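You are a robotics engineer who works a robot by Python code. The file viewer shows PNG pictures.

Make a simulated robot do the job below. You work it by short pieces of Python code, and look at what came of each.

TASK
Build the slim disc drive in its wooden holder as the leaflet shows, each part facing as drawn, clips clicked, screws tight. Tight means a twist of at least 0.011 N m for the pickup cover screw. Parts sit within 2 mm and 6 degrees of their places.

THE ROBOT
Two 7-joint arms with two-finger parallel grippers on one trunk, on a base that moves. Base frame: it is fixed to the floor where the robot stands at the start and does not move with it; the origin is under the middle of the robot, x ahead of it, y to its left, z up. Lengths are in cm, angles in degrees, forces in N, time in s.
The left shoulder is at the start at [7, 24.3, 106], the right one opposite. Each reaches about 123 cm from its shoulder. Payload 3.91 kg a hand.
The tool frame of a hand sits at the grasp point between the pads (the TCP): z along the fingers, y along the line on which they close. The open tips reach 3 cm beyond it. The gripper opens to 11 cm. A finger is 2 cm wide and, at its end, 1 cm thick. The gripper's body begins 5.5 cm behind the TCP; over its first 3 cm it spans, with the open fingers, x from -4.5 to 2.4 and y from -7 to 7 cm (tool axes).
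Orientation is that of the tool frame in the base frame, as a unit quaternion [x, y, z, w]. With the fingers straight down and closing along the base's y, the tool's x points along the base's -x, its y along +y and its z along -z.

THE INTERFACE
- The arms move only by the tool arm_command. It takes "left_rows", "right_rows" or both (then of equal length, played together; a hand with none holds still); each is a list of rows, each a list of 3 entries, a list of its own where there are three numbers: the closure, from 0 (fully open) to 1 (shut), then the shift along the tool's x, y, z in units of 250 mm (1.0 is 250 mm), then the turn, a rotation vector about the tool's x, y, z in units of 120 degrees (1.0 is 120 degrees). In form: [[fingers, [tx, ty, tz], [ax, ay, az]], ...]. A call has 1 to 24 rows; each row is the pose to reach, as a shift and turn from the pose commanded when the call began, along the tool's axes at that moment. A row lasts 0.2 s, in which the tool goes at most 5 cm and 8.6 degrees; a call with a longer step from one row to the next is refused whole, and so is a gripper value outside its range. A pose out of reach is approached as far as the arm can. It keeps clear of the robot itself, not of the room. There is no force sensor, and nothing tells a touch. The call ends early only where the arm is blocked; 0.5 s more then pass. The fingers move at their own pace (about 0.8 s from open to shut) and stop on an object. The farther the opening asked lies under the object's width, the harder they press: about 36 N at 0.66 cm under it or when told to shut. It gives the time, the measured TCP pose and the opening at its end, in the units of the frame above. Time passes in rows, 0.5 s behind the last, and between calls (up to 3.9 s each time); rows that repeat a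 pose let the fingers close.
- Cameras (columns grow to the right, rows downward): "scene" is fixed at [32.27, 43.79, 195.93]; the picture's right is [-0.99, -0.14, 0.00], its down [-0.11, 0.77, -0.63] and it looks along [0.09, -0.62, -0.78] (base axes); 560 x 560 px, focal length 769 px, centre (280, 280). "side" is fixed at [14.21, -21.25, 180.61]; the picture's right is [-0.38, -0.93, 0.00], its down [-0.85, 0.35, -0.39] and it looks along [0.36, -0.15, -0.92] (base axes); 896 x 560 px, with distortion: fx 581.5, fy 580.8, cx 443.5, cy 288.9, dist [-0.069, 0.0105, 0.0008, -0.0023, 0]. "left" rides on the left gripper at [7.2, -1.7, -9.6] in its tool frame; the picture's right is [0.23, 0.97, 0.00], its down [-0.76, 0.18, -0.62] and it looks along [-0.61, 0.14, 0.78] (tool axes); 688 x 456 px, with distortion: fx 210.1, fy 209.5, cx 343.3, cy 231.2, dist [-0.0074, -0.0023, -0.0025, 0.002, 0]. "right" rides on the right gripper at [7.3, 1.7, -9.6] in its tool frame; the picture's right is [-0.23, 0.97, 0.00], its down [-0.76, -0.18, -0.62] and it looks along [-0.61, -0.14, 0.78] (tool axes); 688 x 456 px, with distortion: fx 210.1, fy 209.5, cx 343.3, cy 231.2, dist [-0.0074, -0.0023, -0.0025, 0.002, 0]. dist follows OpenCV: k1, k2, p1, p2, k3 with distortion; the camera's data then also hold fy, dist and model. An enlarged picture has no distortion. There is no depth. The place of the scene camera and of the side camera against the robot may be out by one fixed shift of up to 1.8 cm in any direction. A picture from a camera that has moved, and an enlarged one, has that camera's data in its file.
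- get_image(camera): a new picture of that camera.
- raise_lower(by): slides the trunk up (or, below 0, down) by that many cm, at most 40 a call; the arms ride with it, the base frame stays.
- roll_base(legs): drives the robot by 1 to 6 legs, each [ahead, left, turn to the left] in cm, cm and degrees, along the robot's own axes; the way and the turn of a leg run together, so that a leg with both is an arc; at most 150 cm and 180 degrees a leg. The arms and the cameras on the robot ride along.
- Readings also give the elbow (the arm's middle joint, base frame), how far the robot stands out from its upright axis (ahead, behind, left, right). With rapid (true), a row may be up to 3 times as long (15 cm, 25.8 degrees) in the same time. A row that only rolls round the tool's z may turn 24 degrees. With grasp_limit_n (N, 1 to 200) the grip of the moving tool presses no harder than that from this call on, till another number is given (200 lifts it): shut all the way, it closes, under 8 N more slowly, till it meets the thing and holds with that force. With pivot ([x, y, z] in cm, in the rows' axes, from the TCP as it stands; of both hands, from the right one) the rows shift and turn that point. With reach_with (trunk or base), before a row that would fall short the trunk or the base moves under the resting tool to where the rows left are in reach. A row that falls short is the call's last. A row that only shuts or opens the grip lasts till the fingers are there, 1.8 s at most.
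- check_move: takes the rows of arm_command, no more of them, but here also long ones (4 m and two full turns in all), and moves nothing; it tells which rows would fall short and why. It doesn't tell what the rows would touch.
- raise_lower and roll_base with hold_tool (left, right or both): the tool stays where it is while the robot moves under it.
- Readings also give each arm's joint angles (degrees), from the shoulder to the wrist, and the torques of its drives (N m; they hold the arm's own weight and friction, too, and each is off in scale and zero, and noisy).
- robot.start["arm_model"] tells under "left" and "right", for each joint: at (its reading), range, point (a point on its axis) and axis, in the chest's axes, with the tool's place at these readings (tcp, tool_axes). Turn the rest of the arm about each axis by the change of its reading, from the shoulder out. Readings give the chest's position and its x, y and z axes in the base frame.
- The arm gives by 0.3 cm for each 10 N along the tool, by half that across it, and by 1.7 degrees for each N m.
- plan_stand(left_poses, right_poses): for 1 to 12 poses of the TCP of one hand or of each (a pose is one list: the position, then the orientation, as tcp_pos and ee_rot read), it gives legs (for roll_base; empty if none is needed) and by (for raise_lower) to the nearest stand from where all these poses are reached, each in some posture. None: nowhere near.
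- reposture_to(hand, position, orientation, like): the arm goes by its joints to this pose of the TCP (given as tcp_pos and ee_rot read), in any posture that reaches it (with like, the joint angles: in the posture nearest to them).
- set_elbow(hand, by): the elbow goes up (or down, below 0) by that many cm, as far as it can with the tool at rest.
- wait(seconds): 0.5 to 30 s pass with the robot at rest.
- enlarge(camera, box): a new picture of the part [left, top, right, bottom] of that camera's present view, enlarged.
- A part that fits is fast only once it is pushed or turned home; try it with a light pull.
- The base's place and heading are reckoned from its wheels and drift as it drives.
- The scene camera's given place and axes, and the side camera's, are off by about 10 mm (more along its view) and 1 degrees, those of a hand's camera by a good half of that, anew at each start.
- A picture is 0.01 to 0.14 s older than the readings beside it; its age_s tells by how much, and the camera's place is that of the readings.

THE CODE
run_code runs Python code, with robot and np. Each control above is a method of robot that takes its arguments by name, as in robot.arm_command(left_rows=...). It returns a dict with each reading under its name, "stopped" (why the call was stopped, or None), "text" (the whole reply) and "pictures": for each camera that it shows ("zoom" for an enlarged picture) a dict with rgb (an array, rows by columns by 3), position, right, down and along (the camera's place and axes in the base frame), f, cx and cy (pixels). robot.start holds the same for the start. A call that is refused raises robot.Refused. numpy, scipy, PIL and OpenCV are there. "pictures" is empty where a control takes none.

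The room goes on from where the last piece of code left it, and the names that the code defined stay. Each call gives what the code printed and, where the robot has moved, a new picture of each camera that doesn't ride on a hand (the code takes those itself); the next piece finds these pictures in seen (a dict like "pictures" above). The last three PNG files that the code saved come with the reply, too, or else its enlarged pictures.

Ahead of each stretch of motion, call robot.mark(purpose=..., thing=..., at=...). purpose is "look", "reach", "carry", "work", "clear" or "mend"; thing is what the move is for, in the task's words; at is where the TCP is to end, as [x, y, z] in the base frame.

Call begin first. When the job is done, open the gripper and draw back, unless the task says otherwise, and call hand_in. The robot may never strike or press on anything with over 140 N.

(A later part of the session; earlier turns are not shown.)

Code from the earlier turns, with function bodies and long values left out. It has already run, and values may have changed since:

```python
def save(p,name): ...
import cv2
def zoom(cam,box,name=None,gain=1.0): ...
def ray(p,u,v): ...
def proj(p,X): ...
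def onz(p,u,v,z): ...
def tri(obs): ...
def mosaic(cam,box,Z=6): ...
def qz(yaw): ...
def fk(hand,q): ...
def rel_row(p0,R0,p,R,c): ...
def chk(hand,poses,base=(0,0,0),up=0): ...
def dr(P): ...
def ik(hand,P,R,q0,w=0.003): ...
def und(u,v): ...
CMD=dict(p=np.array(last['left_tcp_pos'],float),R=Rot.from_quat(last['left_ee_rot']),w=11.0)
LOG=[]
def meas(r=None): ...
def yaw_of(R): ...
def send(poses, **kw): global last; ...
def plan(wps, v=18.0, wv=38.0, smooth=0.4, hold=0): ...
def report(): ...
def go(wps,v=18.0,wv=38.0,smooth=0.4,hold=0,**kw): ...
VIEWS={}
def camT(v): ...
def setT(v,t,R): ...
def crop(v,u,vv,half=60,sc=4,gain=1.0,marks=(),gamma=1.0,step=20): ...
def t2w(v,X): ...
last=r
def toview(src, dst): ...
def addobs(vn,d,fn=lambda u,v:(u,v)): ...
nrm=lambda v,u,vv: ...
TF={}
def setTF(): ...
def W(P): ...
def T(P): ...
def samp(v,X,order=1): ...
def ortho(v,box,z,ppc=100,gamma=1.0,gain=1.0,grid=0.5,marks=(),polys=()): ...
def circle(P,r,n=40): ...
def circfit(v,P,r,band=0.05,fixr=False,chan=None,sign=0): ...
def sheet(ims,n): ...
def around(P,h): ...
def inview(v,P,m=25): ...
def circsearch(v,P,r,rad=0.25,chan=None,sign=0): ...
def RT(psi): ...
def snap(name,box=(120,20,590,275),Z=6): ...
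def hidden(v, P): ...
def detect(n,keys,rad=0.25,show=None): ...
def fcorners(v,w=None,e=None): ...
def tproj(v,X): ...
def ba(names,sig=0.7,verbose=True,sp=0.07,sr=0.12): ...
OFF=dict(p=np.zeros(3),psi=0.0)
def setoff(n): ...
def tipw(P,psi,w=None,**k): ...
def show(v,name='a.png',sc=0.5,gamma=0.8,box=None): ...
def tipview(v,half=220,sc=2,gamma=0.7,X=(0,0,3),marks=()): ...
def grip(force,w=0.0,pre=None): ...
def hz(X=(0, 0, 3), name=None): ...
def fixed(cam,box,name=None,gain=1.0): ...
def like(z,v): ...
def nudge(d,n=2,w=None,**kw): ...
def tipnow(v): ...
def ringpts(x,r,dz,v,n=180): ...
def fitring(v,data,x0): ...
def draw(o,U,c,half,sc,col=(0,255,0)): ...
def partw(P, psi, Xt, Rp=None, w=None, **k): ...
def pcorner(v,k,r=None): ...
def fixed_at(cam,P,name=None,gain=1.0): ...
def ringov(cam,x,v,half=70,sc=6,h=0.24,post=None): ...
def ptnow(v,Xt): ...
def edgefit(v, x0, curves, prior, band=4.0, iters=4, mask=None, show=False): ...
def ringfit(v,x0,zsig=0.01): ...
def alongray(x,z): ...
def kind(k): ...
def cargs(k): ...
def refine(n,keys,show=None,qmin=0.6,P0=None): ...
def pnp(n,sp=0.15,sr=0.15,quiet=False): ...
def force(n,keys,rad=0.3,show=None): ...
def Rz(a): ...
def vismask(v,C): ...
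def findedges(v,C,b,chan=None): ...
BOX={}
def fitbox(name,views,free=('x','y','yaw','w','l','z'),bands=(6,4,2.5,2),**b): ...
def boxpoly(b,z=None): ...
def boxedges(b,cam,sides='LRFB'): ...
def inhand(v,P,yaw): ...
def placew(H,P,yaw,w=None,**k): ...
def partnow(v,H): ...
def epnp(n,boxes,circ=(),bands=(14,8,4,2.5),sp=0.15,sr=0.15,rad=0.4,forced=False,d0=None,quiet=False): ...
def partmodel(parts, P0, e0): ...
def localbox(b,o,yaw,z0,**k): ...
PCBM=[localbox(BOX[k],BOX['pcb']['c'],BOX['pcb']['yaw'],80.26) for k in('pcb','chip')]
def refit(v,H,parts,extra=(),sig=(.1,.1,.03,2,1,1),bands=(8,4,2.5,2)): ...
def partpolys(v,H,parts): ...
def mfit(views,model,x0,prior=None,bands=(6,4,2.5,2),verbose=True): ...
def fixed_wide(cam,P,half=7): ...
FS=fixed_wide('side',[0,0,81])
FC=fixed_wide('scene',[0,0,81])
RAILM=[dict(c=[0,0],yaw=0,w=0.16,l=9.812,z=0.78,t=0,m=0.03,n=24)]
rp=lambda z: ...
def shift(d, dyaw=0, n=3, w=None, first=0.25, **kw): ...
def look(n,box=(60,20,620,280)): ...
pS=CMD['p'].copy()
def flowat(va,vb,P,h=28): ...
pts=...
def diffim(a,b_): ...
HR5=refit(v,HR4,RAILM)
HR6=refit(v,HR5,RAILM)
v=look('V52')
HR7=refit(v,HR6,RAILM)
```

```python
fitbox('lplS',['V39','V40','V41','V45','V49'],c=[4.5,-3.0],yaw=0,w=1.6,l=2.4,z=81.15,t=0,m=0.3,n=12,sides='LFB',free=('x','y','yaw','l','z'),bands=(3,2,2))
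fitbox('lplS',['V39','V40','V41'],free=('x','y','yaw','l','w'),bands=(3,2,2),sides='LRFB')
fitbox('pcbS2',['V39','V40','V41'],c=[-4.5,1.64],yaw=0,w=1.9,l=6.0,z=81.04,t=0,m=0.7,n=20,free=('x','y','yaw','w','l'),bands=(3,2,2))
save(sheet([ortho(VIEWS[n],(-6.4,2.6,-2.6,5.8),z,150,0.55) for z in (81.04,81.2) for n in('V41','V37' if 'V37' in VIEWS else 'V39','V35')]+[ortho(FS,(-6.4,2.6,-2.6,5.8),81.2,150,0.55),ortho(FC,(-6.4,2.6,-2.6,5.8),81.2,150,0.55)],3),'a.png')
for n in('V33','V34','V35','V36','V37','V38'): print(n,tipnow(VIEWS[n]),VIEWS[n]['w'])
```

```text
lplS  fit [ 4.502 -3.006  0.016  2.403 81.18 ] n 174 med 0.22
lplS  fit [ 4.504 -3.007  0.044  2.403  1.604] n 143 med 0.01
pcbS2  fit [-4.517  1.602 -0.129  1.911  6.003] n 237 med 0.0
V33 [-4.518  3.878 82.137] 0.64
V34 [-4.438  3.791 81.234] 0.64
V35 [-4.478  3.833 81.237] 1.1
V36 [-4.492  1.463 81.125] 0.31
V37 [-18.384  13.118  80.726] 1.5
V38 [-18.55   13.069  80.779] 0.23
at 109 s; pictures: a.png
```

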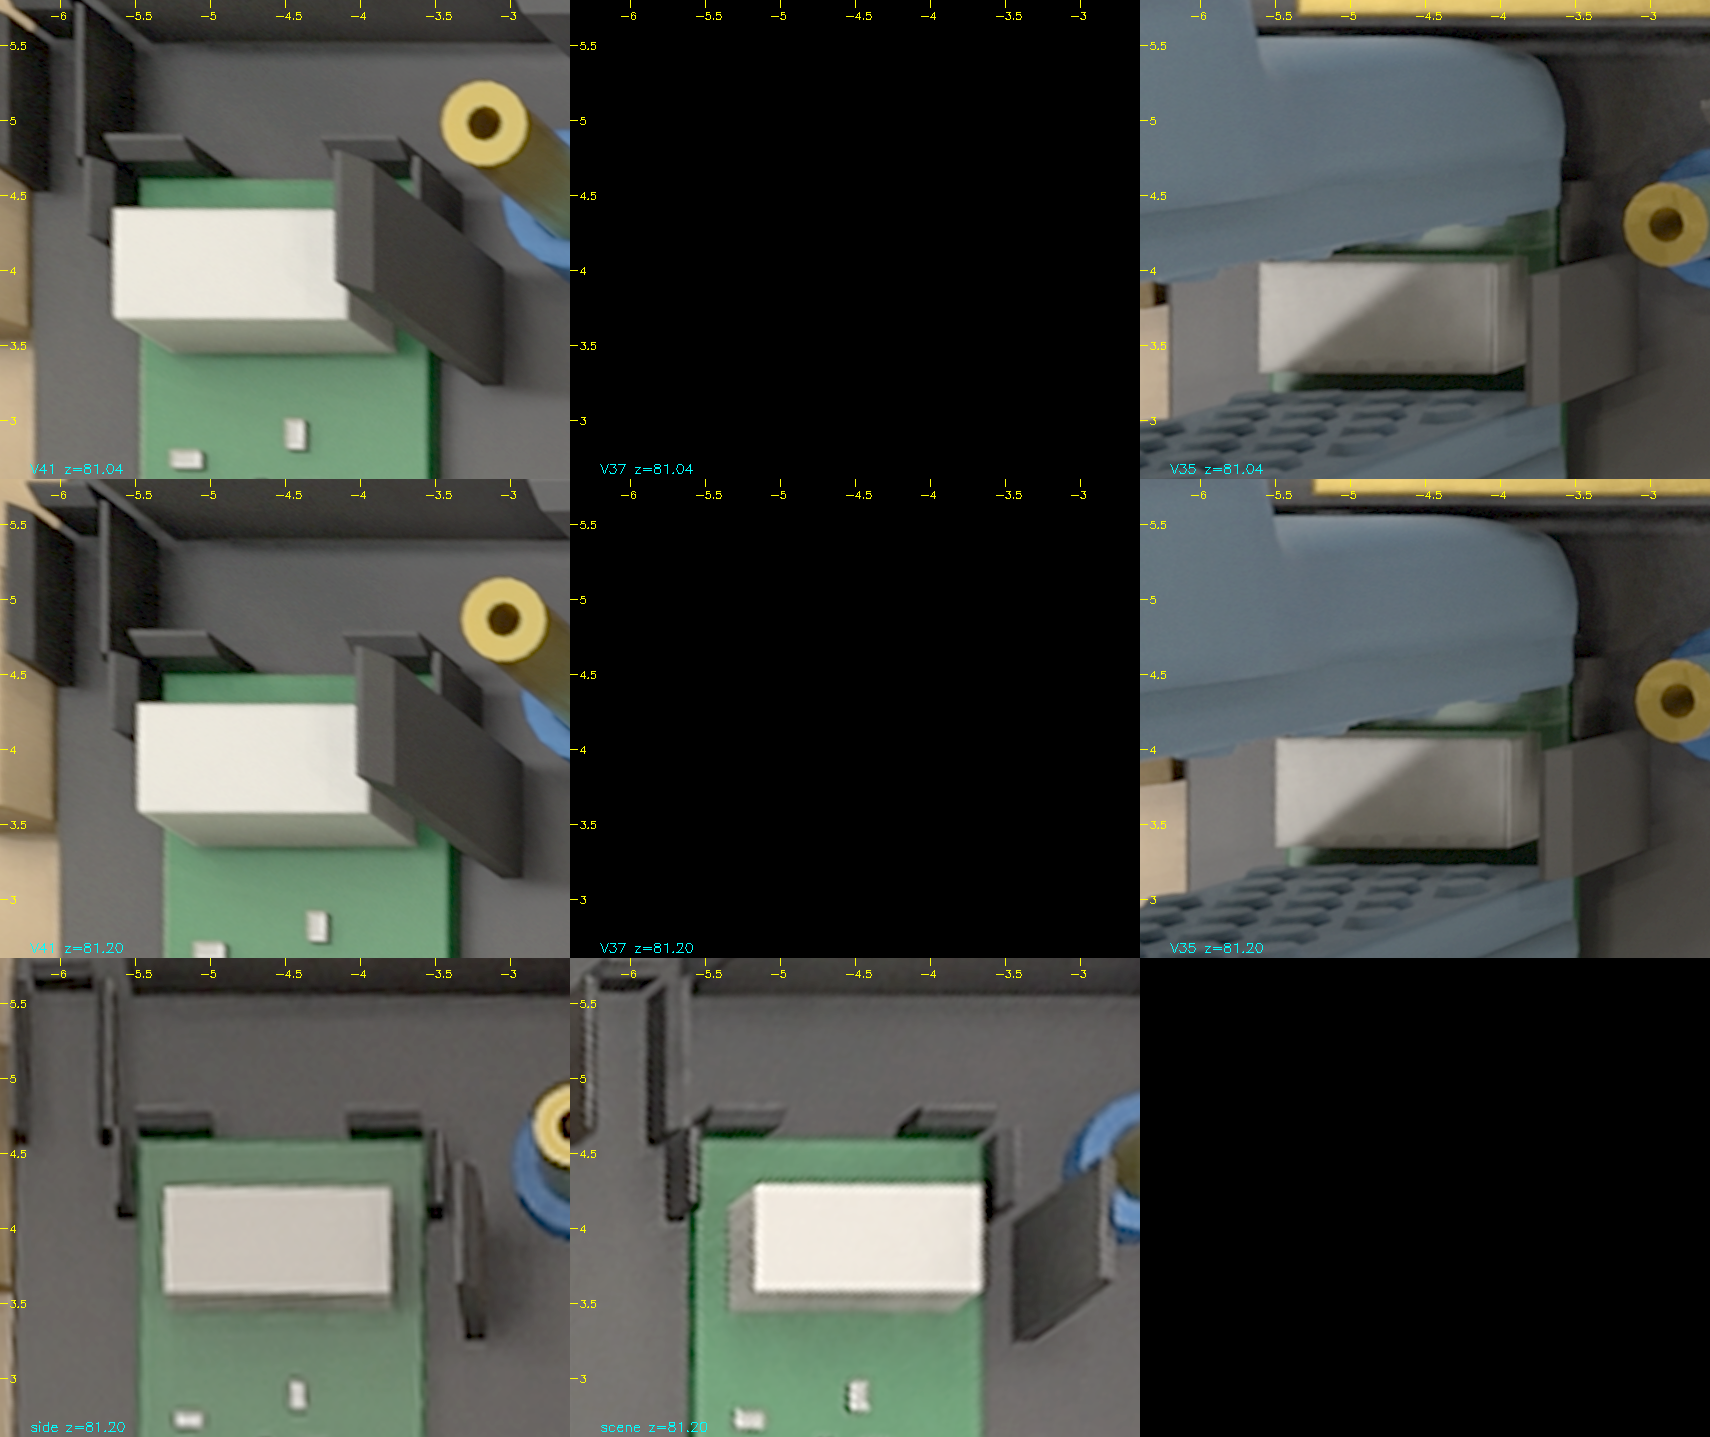

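```python
robot.mark(purpose='clear',thing='left side rail',at=list(map(float,CMD['p']+[0,0,1.2])))
p0,R0=CMD['p'].copy(),CMD['R']
send([(p0+[0,0,-0.12],R0,0.0),(p0+[0,0,-0.12],R0,1.2),(p0+[0,0,-0.1],R0,1.2)])
OFF['p']=np.array([-0.17,-0.16,0.07]); OFF['psi']=0.1
tg=tipw([-4.5,3.8,81.75],90,1.2)
robot.mark(purpose='reach',thing='circuit board, for a light pull',at=list(map(float,tg['p'])))
go([dict(p=p0+[0,0,1.3],v=6),tipw([-4.5,3.8,82.6],90,1.2,wv=42),dict(tg,v=4)])
v=snap('V53',(60,20,620,280)); BOX['baseF']=dict(BOX['base'],sides='R'); epnp('V53',['gold'],['p1','p2','p3'],forced=True)
show(v,'a.png',0.45)
fitbox('railL',['V53'],c=[-5.95,0.4],yaw=0,w=0.16,l=9.812,z=81.69,t=0,m=0.03,n=24,free=('x','y','yaw'))
```

```text
t 112.9 tcp [ 49.07 -29.56  84.92] yaw 64.68 w 1.22 | meas-cmd [-0.001  0.161  0.24 ] rot [-0.026  0.255  0.052] | elbow [65.52, 18.52, 103.55] q [69.5, 18.7, -89.4, 114.3, -110.5, 92.1, -1.7] tq [53.13, -1.46, 27.17, 10.55, -0.43, 0.23, -0.39]
V53 {'gold': [0.7, 0.7, 0.5, 0.4], 'p1': 0.2, 'p2': 0.1, 'p3': 0.0} sd 0.019
  tip [-4.553  3.722 81.772] psi 90.17 axis [-0.028  0.086] tip-cmdtip [-0.223 -0.238  0.092] true-read [-0.077 -0.172 -0.148] [ 0.015 -0.344  0.214]
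railL  fit [-5.953  0.408 -0.084] n 49 med 0.01
at 113 s; pictures: scene, side, a.png
```

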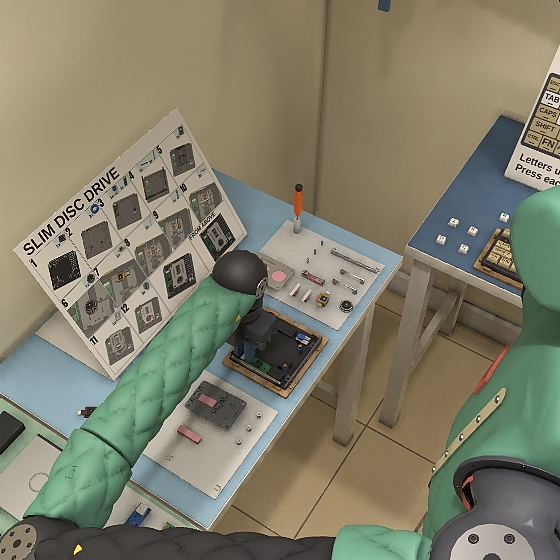

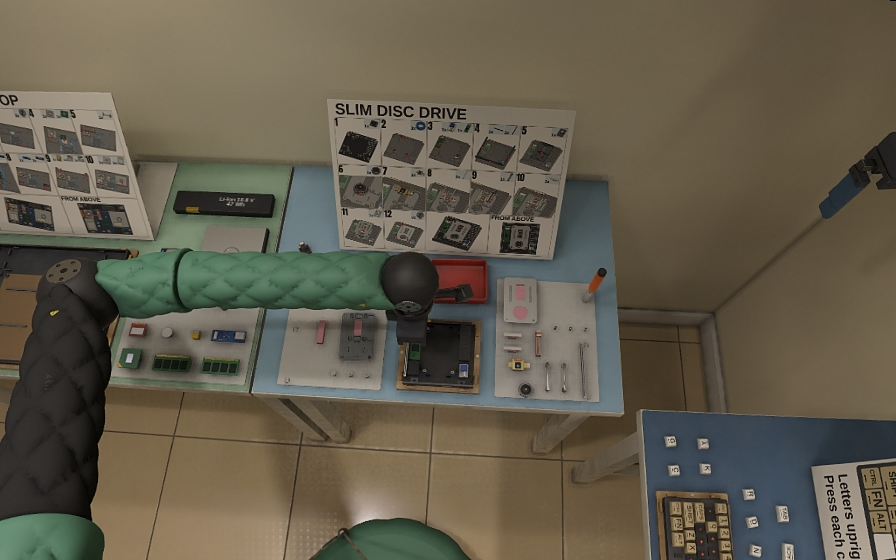

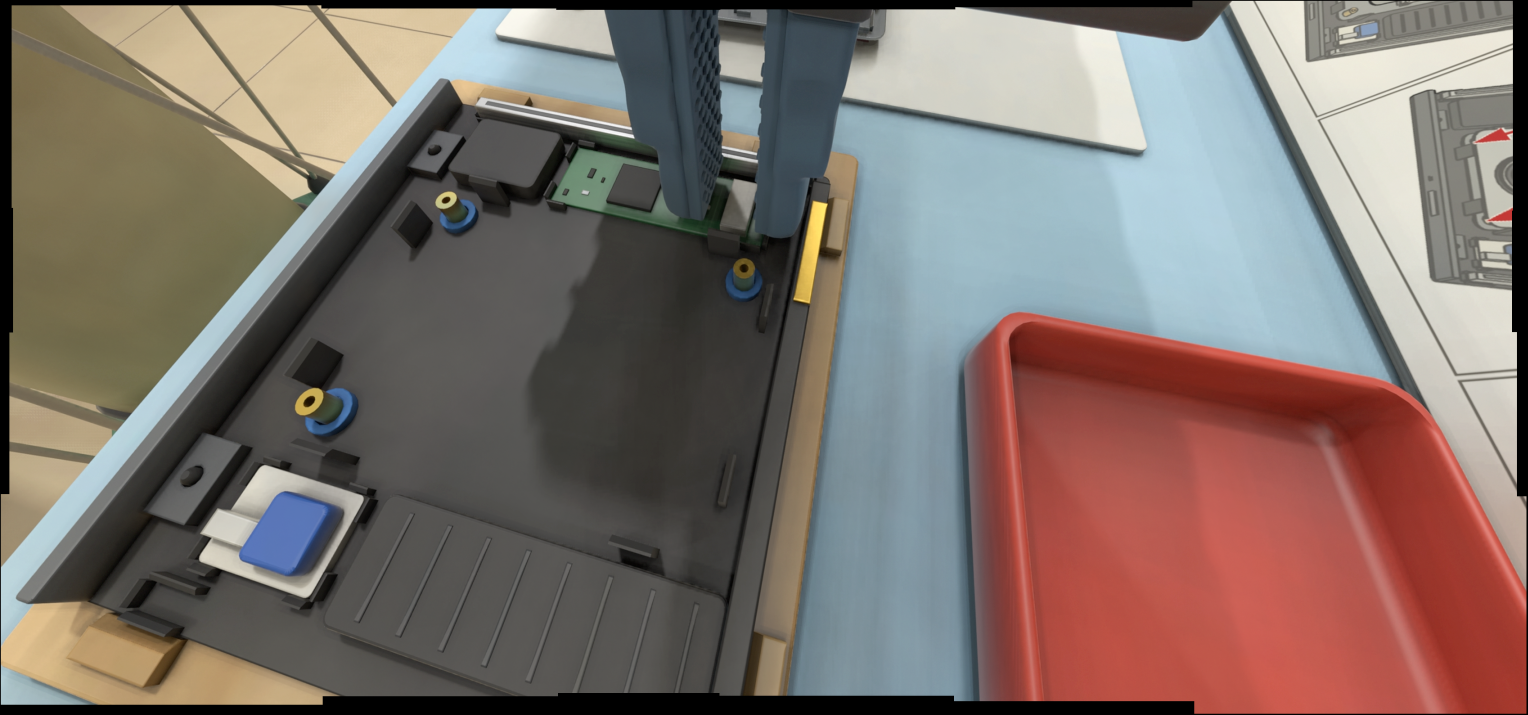

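```python
robot.mark(purpose='work',thing='light pull on the circuit board',at=list(map(float,CMD['p']-[0,0,0.45])))
shift([0.04,0.06,-0.56],0,3)
send([(CMD['p'],CMD['R'],0.42)],grasp_limit_n=15); report()
v=snap('V54',(60,20,620,280)); epnp('V54',['gold'],['p1','p2','p3'],forced=True)
if 0.5<last['left_width']<0.8:
    nudge([0,0,0.26],2)
    v=snap('V55',(60,20,620,280)); epnp('V55',['gold'],['p1','p2','p3'],forced=True)
    save(diffim('V54','V55'),'a.png')
```

```text
t 113.6 tcp [ 49.24 -29.61  84.29] yaw 64.68 w 1.22 | meas-cmd [0.132 0.173 0.17 ] rot [-0.122  0.194  0.052] | elbow [65.1, 18.43, 103.14] q [69.2, 18.7, -89.7, 113.9, -110.9, 91.8, -2.0] tq [52.18, -2.15, 24.98, 9.88, -0.29, 0.09, -0.37]
t 115.4 tcp [ 49.15 -29.63  84.34] yaw 64.84 w 0.57 | meas-cmd [0.042 0.153 0.22 ] rot [-0.194 -0.123  0.211] | elbow [65.02, 18.01, 103.34] q [69.2, 18.6, -89.8, 114.0, -111.2, 91.8, -1.9] tq [54.24, -2.14, 27.84, 9.6, -0.9, 0.19, -0.45]
V54 {'gold': [1.5, 0.7, 0.5, 0.1], 'p1': 0.1, 'p2': 0.1, 'p3': 0.1} sd 0.017
  tip [-4.531  3.83  81.219] psi 90.05 axis [0.056 0.282] tip-cmdtip [-0.241 -0.19   0.099] true-read [-0.088 -0.177 -0.121] [ 0.023 -0.109 -0.059]
t 116.1 tcp [ 48.99 -29.65  84.52] yaw 64.84 w 0.67 | meas-cmd [-0.118  0.133  0.14 ] rot [0.    0.    0.211] | elbow [65.46, 18.38, 103.53] q [69.4, 18.6, -89.6, 114.0, -110.8, 92.0, -1.8] tq [53.27, -2.91, 25.74, 11.5, -0.53, 0.18, -0.57]
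V55 {'gold': [0.8, 0.7, 0.5, 0.4], 'p1': 0.1, 'p2': 0.1, 'p3': 0.0} sd 0.017
  tip [-4.52   3.825 81.476] psi 90.01 axis [-0.127  0.17 ] tip-cmdtip [-0.23  -0.195  0.096] true-read [-0.153 -0.04  -0.044] [ 0.043 -0.208 -0.103]
at 116 s; pictures: scene, side, a.png
```

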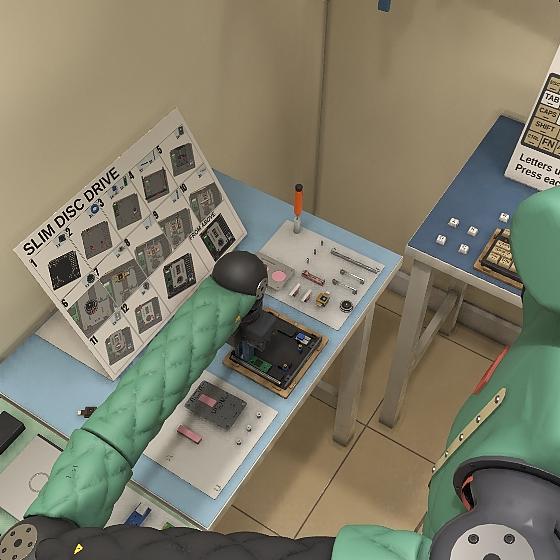

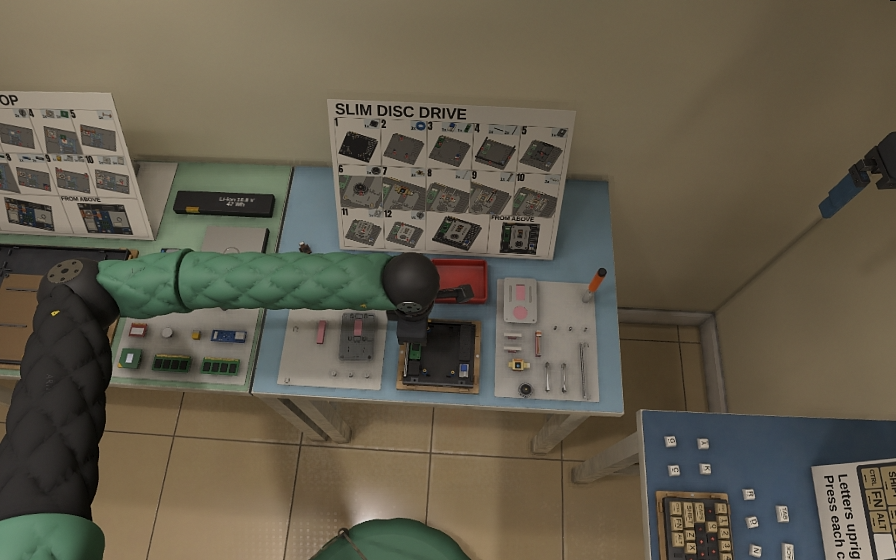

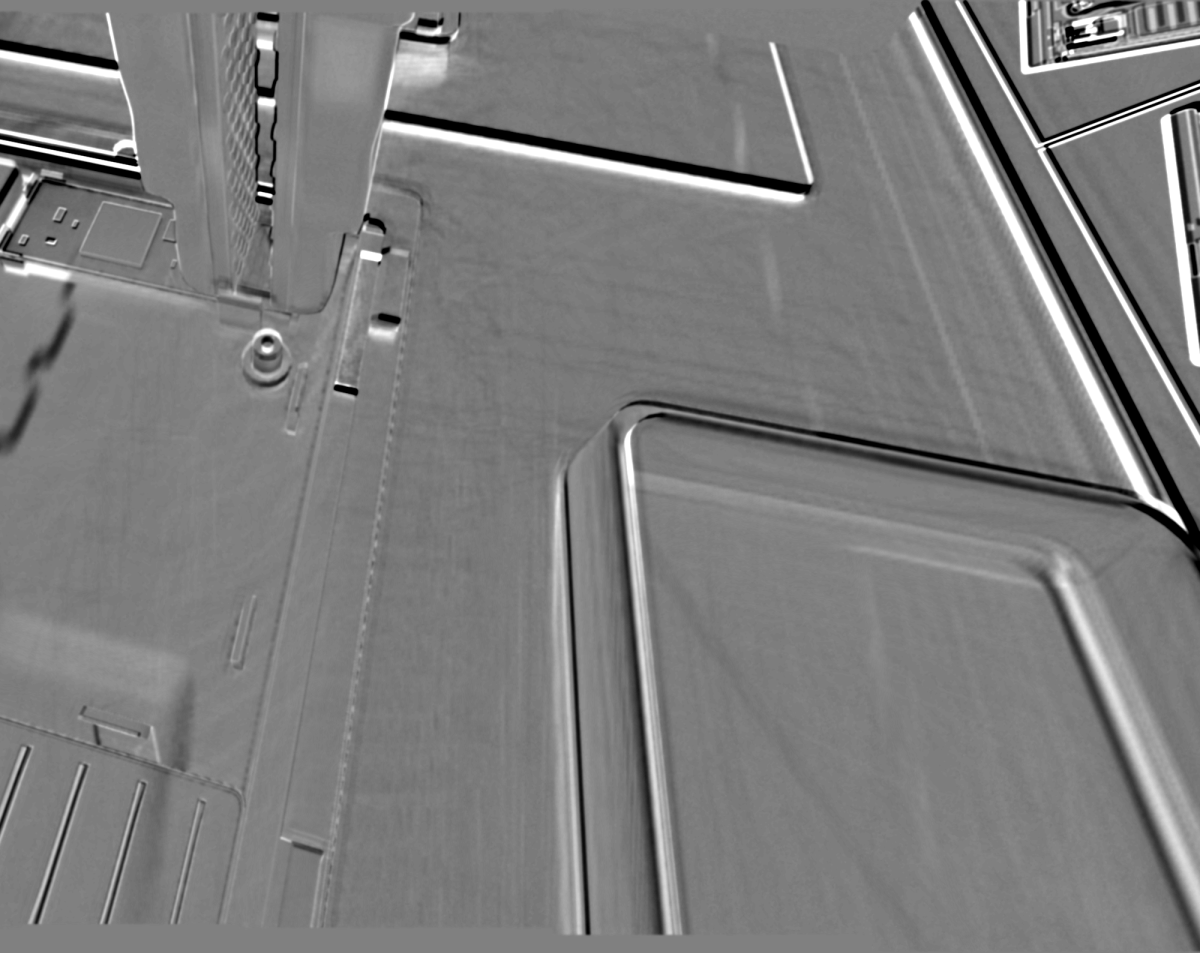

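```python
print(PCBM)
Pseat=np.array([-4.5,1.6,80.91])
HP0=inhand(VIEWS['V54'],Pseat,0)
for n in('V53','V54','V55'):
    v=VIEWS[n]; H=inhand(v,Pseat,0) if n!='V55' else HP0
    H=refit(v,H,PCBM,sig=(.1,.1,.1,2,1,1)); print(n,partnow(v,H))
HP1=H
save(sheet([cv2.resize(np.rot90(VIEWS[n]['rgb'],2)[150:650,1050:1900].copy(),None,fx=1,fy=1) for n in('V54','V55')],2),'a.png')
```

```text
[{'c': [np.float64(0.0), np.float64(0.0)], 'yaw': np.float64(0.0), 'w': np.float64(1.9086173185365531), 'l': np.float64(6.017179654287534), 'z': np.float64(0.13871554759104754), 't': 0.12, 'n': 20}, {'c': [np.float64(-0.0018751298027934375), np.float64(-0.8007986077875805)], 'yaw': np.float64(0.00814440949641504), 'w': np.float64(1.3142383699623543), 'l': np.float64(1.312436357771819), 'z': np.float64(0.2733592952342434), 't': 0.12, 'n': 8}]
  fit [-0.062 -0.044 -0.1   -0.251  0.569 -0.136] n 72 med 0.27
V53 (array([-4.562,  1.556, 80.81 ]), array([-0.251,  0.569, -0.136]))
  fit [-0.     0.018 -0.048  0.039  0.141 -0.634] n 66 med 0.18
V54 (array([-4.5  ,  1.618, 80.862]), array([ 0.039,  0.141, -0.634]))
  fit [ 0.018  0.027  0.009 -0.02   0.299 -0.668] n 71 med 0.21
V55 (array([-4.473,  1.621, 81.181]), array([-0.064,  0.482, -0.78 ]))
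at 116 s; pictures: a.png
```

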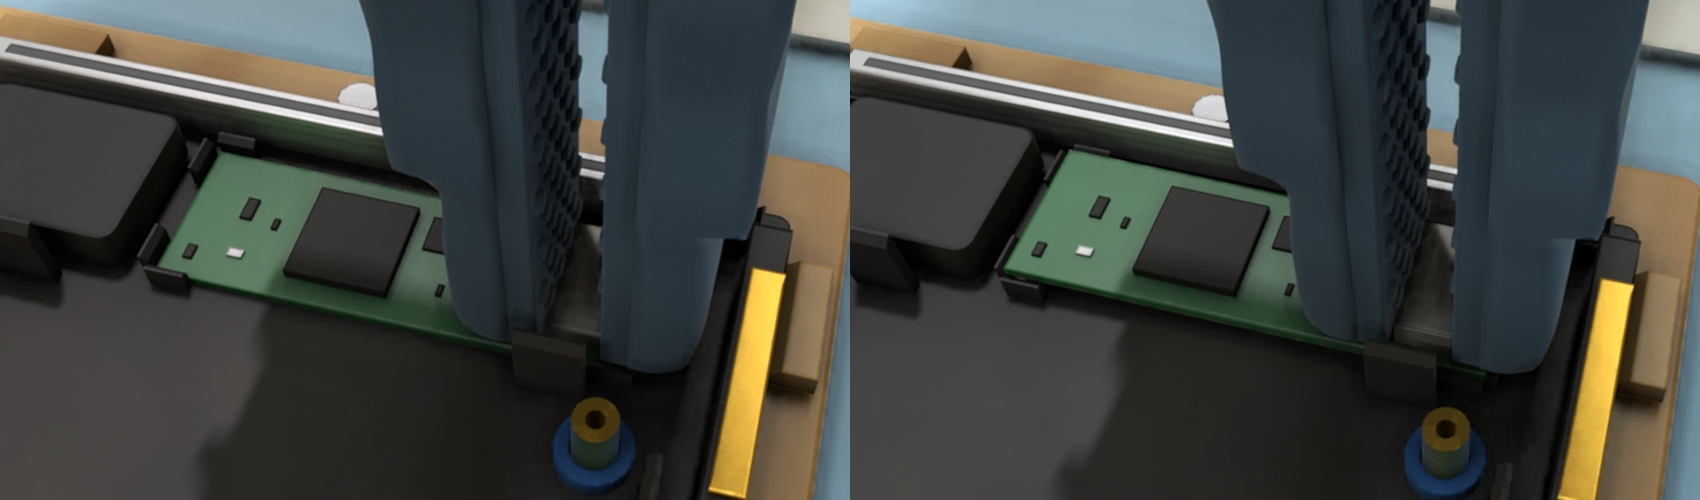

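```python
robot.mark(purpose='work',thing='lift the circuit board clear and set it in again',at=list(map(float,CMD['p'])))
p0,R0=CMD['p'].copy(),CMD['R']; d=TF['R'].apply([-0.01,-0.015,0]); w0=CMD['w']
send([(p0+d+[0,0,0.25],R0,w0),(p0+d+[0,0,0.4],R0,w0),(p0+d+[0,0,0.3],R0,w0),(p0+d+[0,0,0.05],R0,w0),(p0+d+[0,0,-0.17],R0,w0)]); report()
v=snap('V56',(60,20,620,280)); epnp('V56',['gold'],['p1','p2','p3'],forced=True)
H=refit(v,HP1,PCBM,sig=(.1,.1,.1,2,1,1)); print(partnow(v,HP1),partnow(v,H))
save(sheet([cv2.resize(np.rot90(VIEWS[n]['rgb'],2)[150:650,1050:1900].copy(),None,fx=1,fy=1) for n in('V54','V56')],2),'a.png')
```

```text
t 117.6 tcp [ 49.1  -29.61  84.38] yaw 64.68 w 0.67 | meas-cmd [0.001 0.157 0.17 ] rot [0.097 0.061 0.052] | elbow [65.46, 18.38, 103.53] q [69.3, 18.6, -89.7, 113.9, -110.7, 91.9, -2.0] tq [52.98, -1.25, 27.67, 8.23, -1.06, 0.05, -0.42]
V56 {'gold': [0.8, 0.7, 0.5, 0.4], 'p1': 0.2, 'p2': 0.1, 'p3': 0.1} sd 0.017
  tip [-4.578  3.834 81.41 ] psi 89.98 axis [-0.117  0.125] tip-cmdtip [-0.278 -0.171  0.2  ] true-read [-0.129 -0.111  0.03 ] [-0.045 -0.224  0.024]
  fit [-0.092  0.012 -0.122  0.615 -0.988  2.748] n 61 med 0.26
(array([-4.533,  1.63 , 81.117]), array([-0.095,  0.472, -0.825])) (array([-4.624,  1.642, 80.995]), array([ 0.521, -0.516,  1.922]))
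at 118 s; pictures: scene, side, a.png
```

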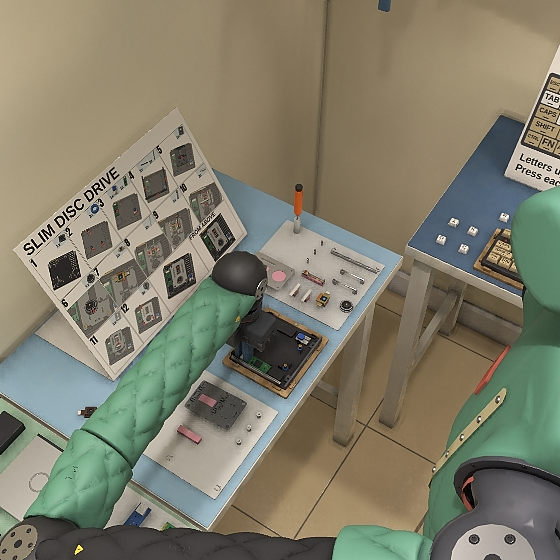

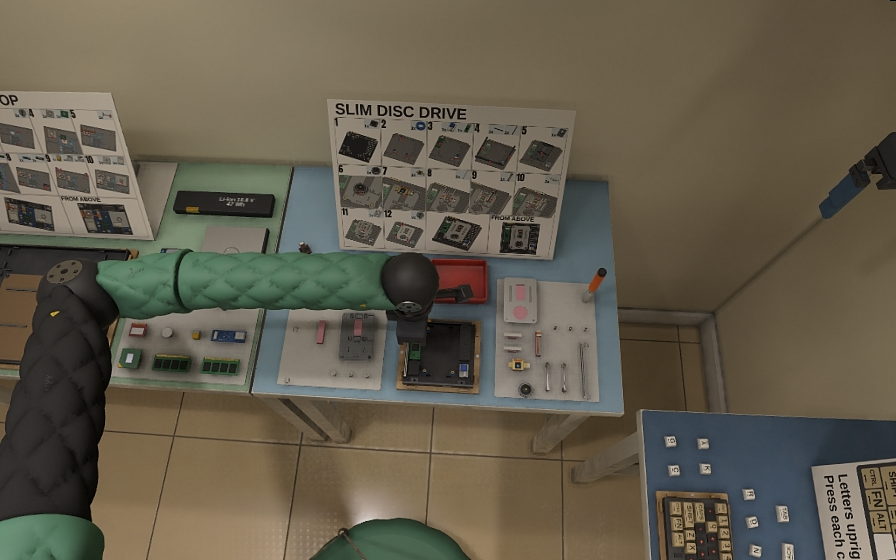

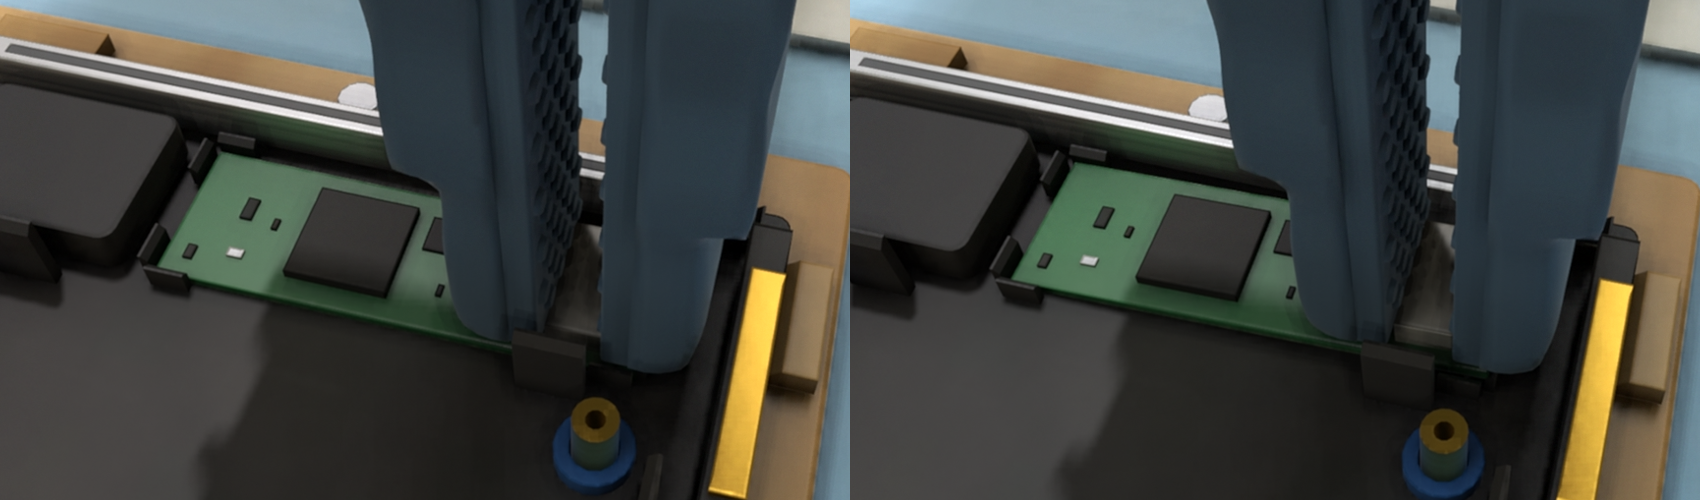

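```python
p0,R0=CMD['p'].copy(),CMD['R']; d=TF['R'].apply([0.06,-0.02,0]); w0=CMD['w']
send([(p0+d+[0,0,0.02],R0,w0),(p0+d+[0,0,-0.03],R0,w0),(p0+d+[0,0,-0.03],R0,1.1),(p0+d+[0,0,-0.03],R0,1.1)]); report()
v=snap('V57',(60,20,620,280)); epnp('V57',['gold'],['p1','p2','p3'],forced=True)
H=refit(v,inhand(v,Pseat+[0,0,0.05],0),PCBM,sig=(.1,.1,.1,2,1,1)); print(partnow(v,H))
save(sheet([cv2.resize(np.rot90(VIEWS[n]['rgb'],2)[150:650,1050:1900].copy(),None,fx=1,fy=1) for n in('V54','V57')],2),'a.png')
```

```text
t 118.8 tcp [ 49.18 -29.75  84.24] yaw 64.84 w 1.12 | meas-cmd [0.125 0.063 0.06 ] rot [0.194 0.123 0.211] | elbow [65.12, 18.22, 103.26] q [69.3, 18.4, -89.8, 113.8, -110.8, 92.0, -1.9] tq [52.0, -2.98, 26.24, 11.7, -0.25, 0.16, -0.29]
V57 {'gold': [0.5, 0.4, 0.2], 'p1': 0.2, 'p2': 0.1, 'p3': 0.0} sd 0.016
  tip [-4.488  3.879 81.225] psi 90.05 axis [-0.147 -0.155] tip-cmdtip [-0.248 -0.106  0.045] true-read [-0.13  -0.183 -0.015] [ 0.006 -0.045 -0.063]
  fit [-0.012 -0.009  0.039 -0.389  0.217 -0.149] n 59 med 0.17
(array([-4.512,  1.591, 80.999]), array([-0.389,  0.217, -0.149]))
at 119 s; pictures: scene, side, a.png
```

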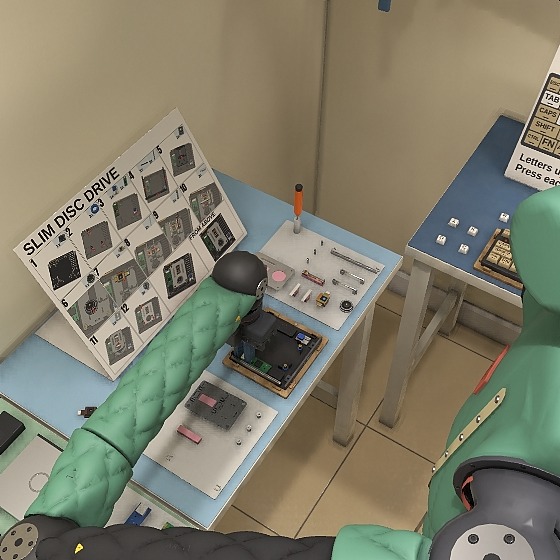

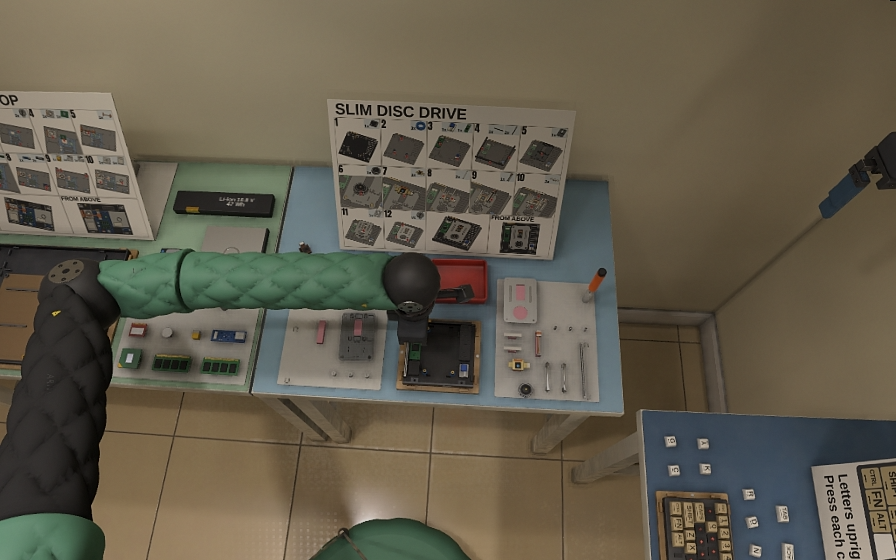

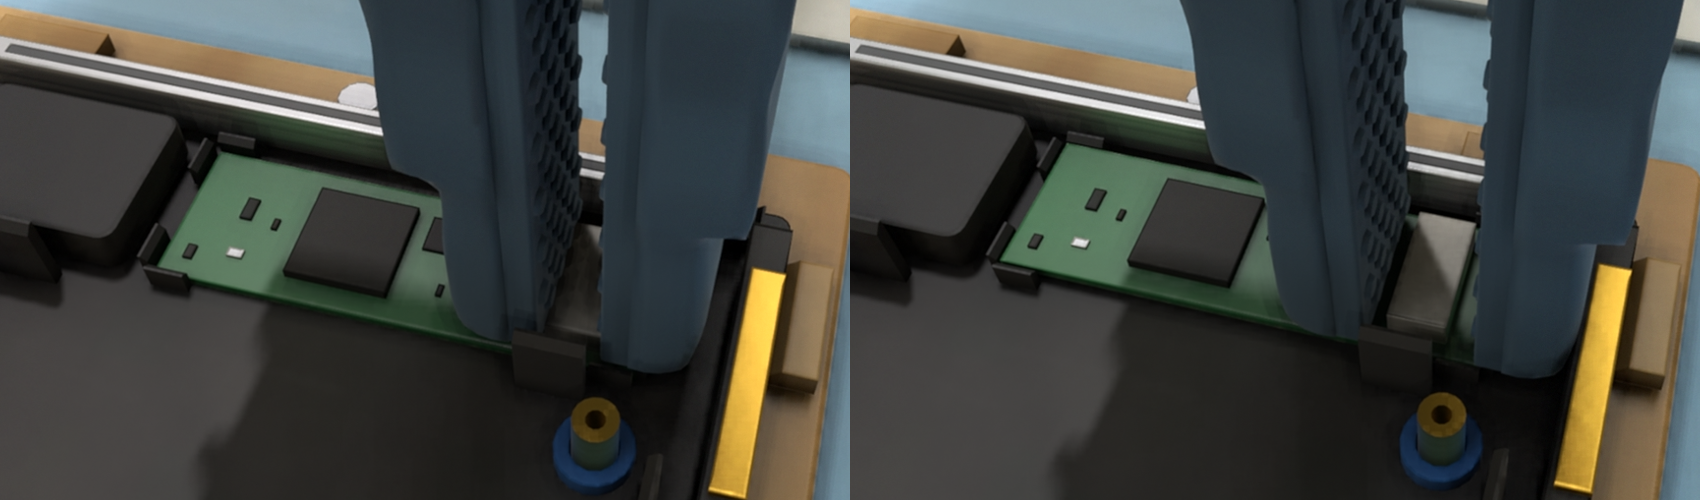

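```python
OFF['p']=np.array([-0.23,-0.17,0.07]); OFF['psi']=0.1
tg=tipw([-4.48,1.6,81.18-0.73],90,0.3)
robot.mark(purpose='work',thing='press the circuit board home',at=list(map(float,tipw([-4.48,1.6,81.18],90)['p'])))
go([dict(p=CMD['p']+[0,0,0.75],v=5),tipw([-4.48,1.6,81.9],90,0.3,v=6),tipw([-4.48,1.6,81.3],90,0.3,v=3),dict(tg,v=2)],smooth=0.3,hold=1)
v=snap('V58',(60,20,620,280)); epnp('V58',['gold'],['p1','p2','p3'],forced=True)
tg=tipw([-4.5,3.8,81.21],90,1.15)
robot.mark(purpose='work',thing='light pull on the circuit board',at=list(map(float,tg['p'])))
go([tipw([-4.48,1.6,81.9],90,0.6,v=5),tipw([-4.5,3.8,81.9],90,1.15,v=6),dict(tg,v=3)],smooth=0.3)
v=snap('V59',(60,20,620,280)); epnp('V59',['gold'],['p1','p2','p3'],forced=True)
H=refit(v,inhand(v,Pseat+[0,0,0.0],0),PCBM,sig=(.1,.1,.1,2,1,1)); print(partnow(v,H))
save(sheet([cv2.resize(np.rot90(VIEWS[n]['rgb'],2)[150:650,1050:1900].copy(),None,fx=1,fy=1) for n in('V57','V59')],2),'a.png')
```

```text
t 120.7 tcp [ 47.04 -28.5   84.18] yaw 64.68 w 0.52 | meas-cmd [-0.017  0.358  0.8  ] rot [-0.026  0.255  0.052] | elbow [64.94, 18.43, 102.7] q [68.6, 18.7, -90.3, 116.2, -111.5, 92.2, 0.2] tq [43.22, -0.86, 17.35, 5.57, -0.77, -0.15, -0.4]
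V58 {'gold': [0.8, 0.5, 0.2, 0.1], 'p1': 0.1, 'p2': 0.1, 'p3': 0.0} sd 0.009
  tip [-4.499  1.542 81.12 ] psi 89.95 axis [-0.058 -0.005] tip-cmdtip [-0.249 -0.228  0.74 ] true-read [ 0.071 -0.059 -0.06 ] [ 0.08  -0.275  0.001]
t 122.2 tcp [ 49.03 -29.54  84.44] yaw 64.68 w 1.13 | meas-cmd [-0.025  0.24   0.3  ] rot [ 0.026 -0.255  0.052] | elbow [65.34, 18.67, 103.5] q [69.3, 18.6, -89.8, 114.1, -111.2, 91.8, -1.8] tq [52.95, -0.86, 27.64, 11.11, -0.41, 0.45, -0.42]
V59 {'gold': [0.5, 0.5, 0.2], 'p1': 0.3, 'p2': 0.1, 'p3': 0.1} sd 0.016
  tip [-4.536  3.761 81.226] psi 89.98 axis [-0.06   0.288] tip-cmdtip [-0.266 -0.209  0.086] true-read [-0.057 -0.099 -0.214] [-0.094 -0.031  0.028]
  fit [-0.021 -0.014 -0.031 -0.486  0.287  0.005] n 64 med 0.22
(array([-4.521,  1.586, 80.879]), array([-0.486,  0.287,  0.005]))
at 122 s; pictures: scene, side, a.png
```

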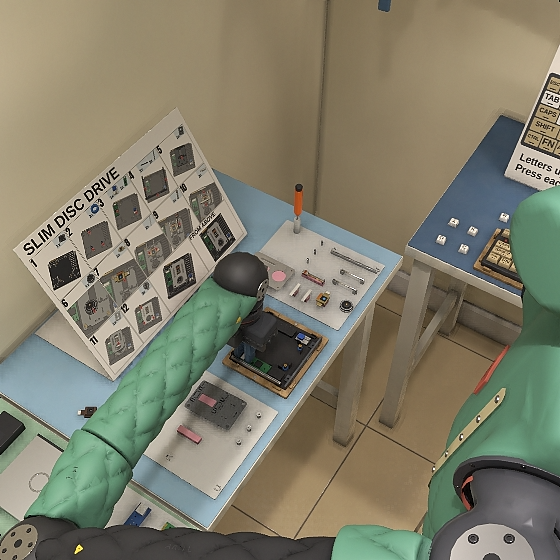

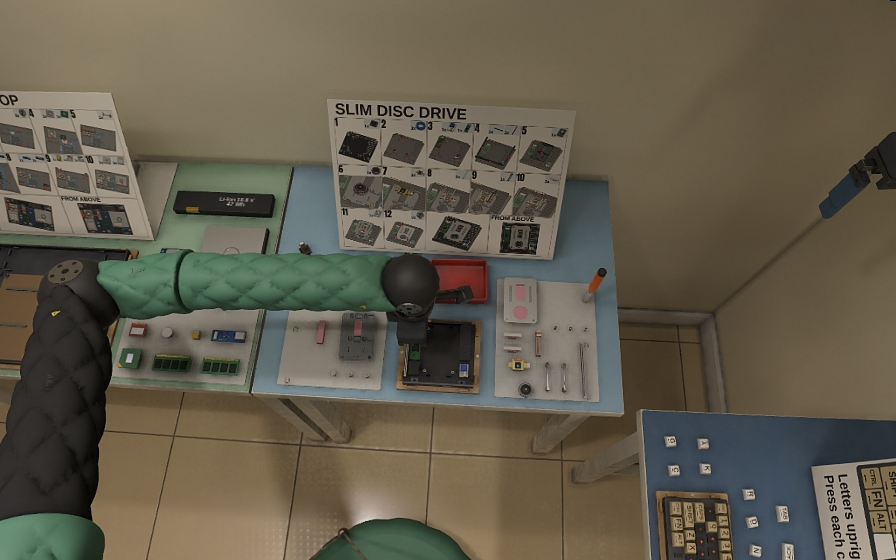

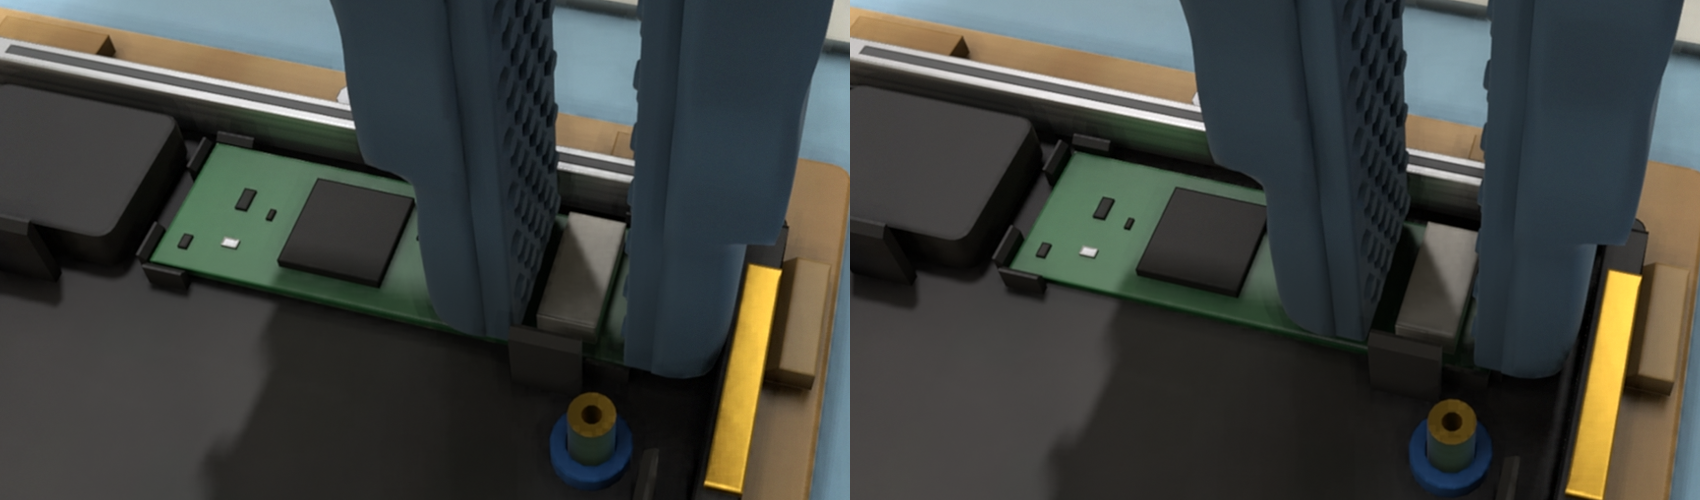

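```python
p0,R0=CMD['p']+TF['R'].apply([0.02,0.03,0]),CMD['R']
send([(p0,R0,0.45)],grasp_limit_n=15); report()
v=snap('V60',(60,20,620,280)); epnp('V60',['gold'],['p1','p2','p3'],forced=True)
nudge([0,0,0.17],2)
v=snap('V61',(60,20,620,280)); epnp('V61',['gold'],['p1','p2','p3'],forced=True)
pts.update(chip=[-4.5,0.8,81.18],pcbF=[-4.5,-0.8,81.04],guide=[-3.5,-1.4,81.2],rib=[4.5,2,81.6],mat=[-10.3,15.9,80.26])
def flows(a,b_): print(a,b_,{k:np.round(flowat(VIEWS[a],VIEWS[b_],P),1).tolist() for k,P in pts.items() if vismask(VIEWS[a],W([P]))[0]})
flows('V60','V61')
def diffim(a,b_,x0=600,x1=2600):
    A=cv2.cvtColor(VIEWS[a]['rgb'],cv2.COLOR_RGB2GRAY);B=cv2.cvtColor(VIEWS[b_]['rgb'],cv2.COLOR_RGB2GRAY)
    d=np.clip(128+3*(cv2.GaussianBlur(A,(0,0),1.5).astype(float)-cv2.GaussianBlur(B,(0,0),1.5)),0,255).astype(np.uint8)
    return cv2.resize(np.rot90(d,2)[:,x0:x1].copy(),None,fx=.6,fy=.6,interpolation=cv2.INTER_AREA)
save(diffim('V60','V61'),'a.png')
```

```text
t 123.3 tcp [ 49.07 -29.55  84.45] yaw 64.68 w 0.63 | meas-cmd [-0.003  0.26   0.31 ] rot [0.097 0.061 0.052] | elbow [65.34, 18.67, 103.5] q [69.3, 18.6, -89.8, 113.9, -110.9, 91.9, -2.0] tq [53.01, -1.04, 28.41, 9.58, -0.86, 0.4, -0.24]
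V60 {'gold': [1.5, 0.7, 0.4, 0.2], 'p1': 0.1, 'p2': 0.2, 'p3': 0.1} sd 0.016
  tip [-4.519  3.78  81.228] psi 89.87 axis [-0.101 -0.028] tip-cmdtip [-0.269 -0.22   0.088] true-read [-0.03  -0.105 -0.222] [ 0.006 -0.079 -0.084]
t 123.8 tcp [ 49.07 -29.55  84.48] yaw 64.68 w 0.62 | meas-cmd [-0.003  0.26   0.17 ] rot [0.194 0.122 0.052] | elbow [65.34, 18.67, 103.5] q [69.3, 18.6, -89.8, 113.9, -110.8, 91.9, -2.0] tq [53.84, -0.3, 29.23, 9.97, -0.77, 0.14, -0.28]
V61 {'gold': [1.2, 0.5, 0.7, 0.3], 'p1': 0.1, 'p2': 0.1, 'p3': 0.0} sd 0.018
  tip [-4.523  3.785 81.268] psi 89.88 axis [-0.154 -0.042] tip-cmdtip [-0.273 -0.215 -0.042] true-read [-0.031 -0.099 -0.212] [-0.036 -0.15  -0.076]
V60 V61 {'p1': [0.6, -1.9], 'p2': [-1.0, -1.9], 'p3': [-1.7, -1.2], 'latch': [-1.6, -0.5], 'lug': [-2.6, -0.6], 'pcb': [0.2, -1.4], 'cleatFR': [-3.9, 0.4], 'rail': [-1.0, -2.2], 'lugL': [-1.1, -2.0], 'chip': [-0.1, -1.9], 'pcbF': [-0.3, -2.0], 'guide': [-0.5, -1.9], 'rib': [-0.0, -0.0], 'mat': [0.4, -1.9]}
at 124 s; pictures: scene, side, a.png
```

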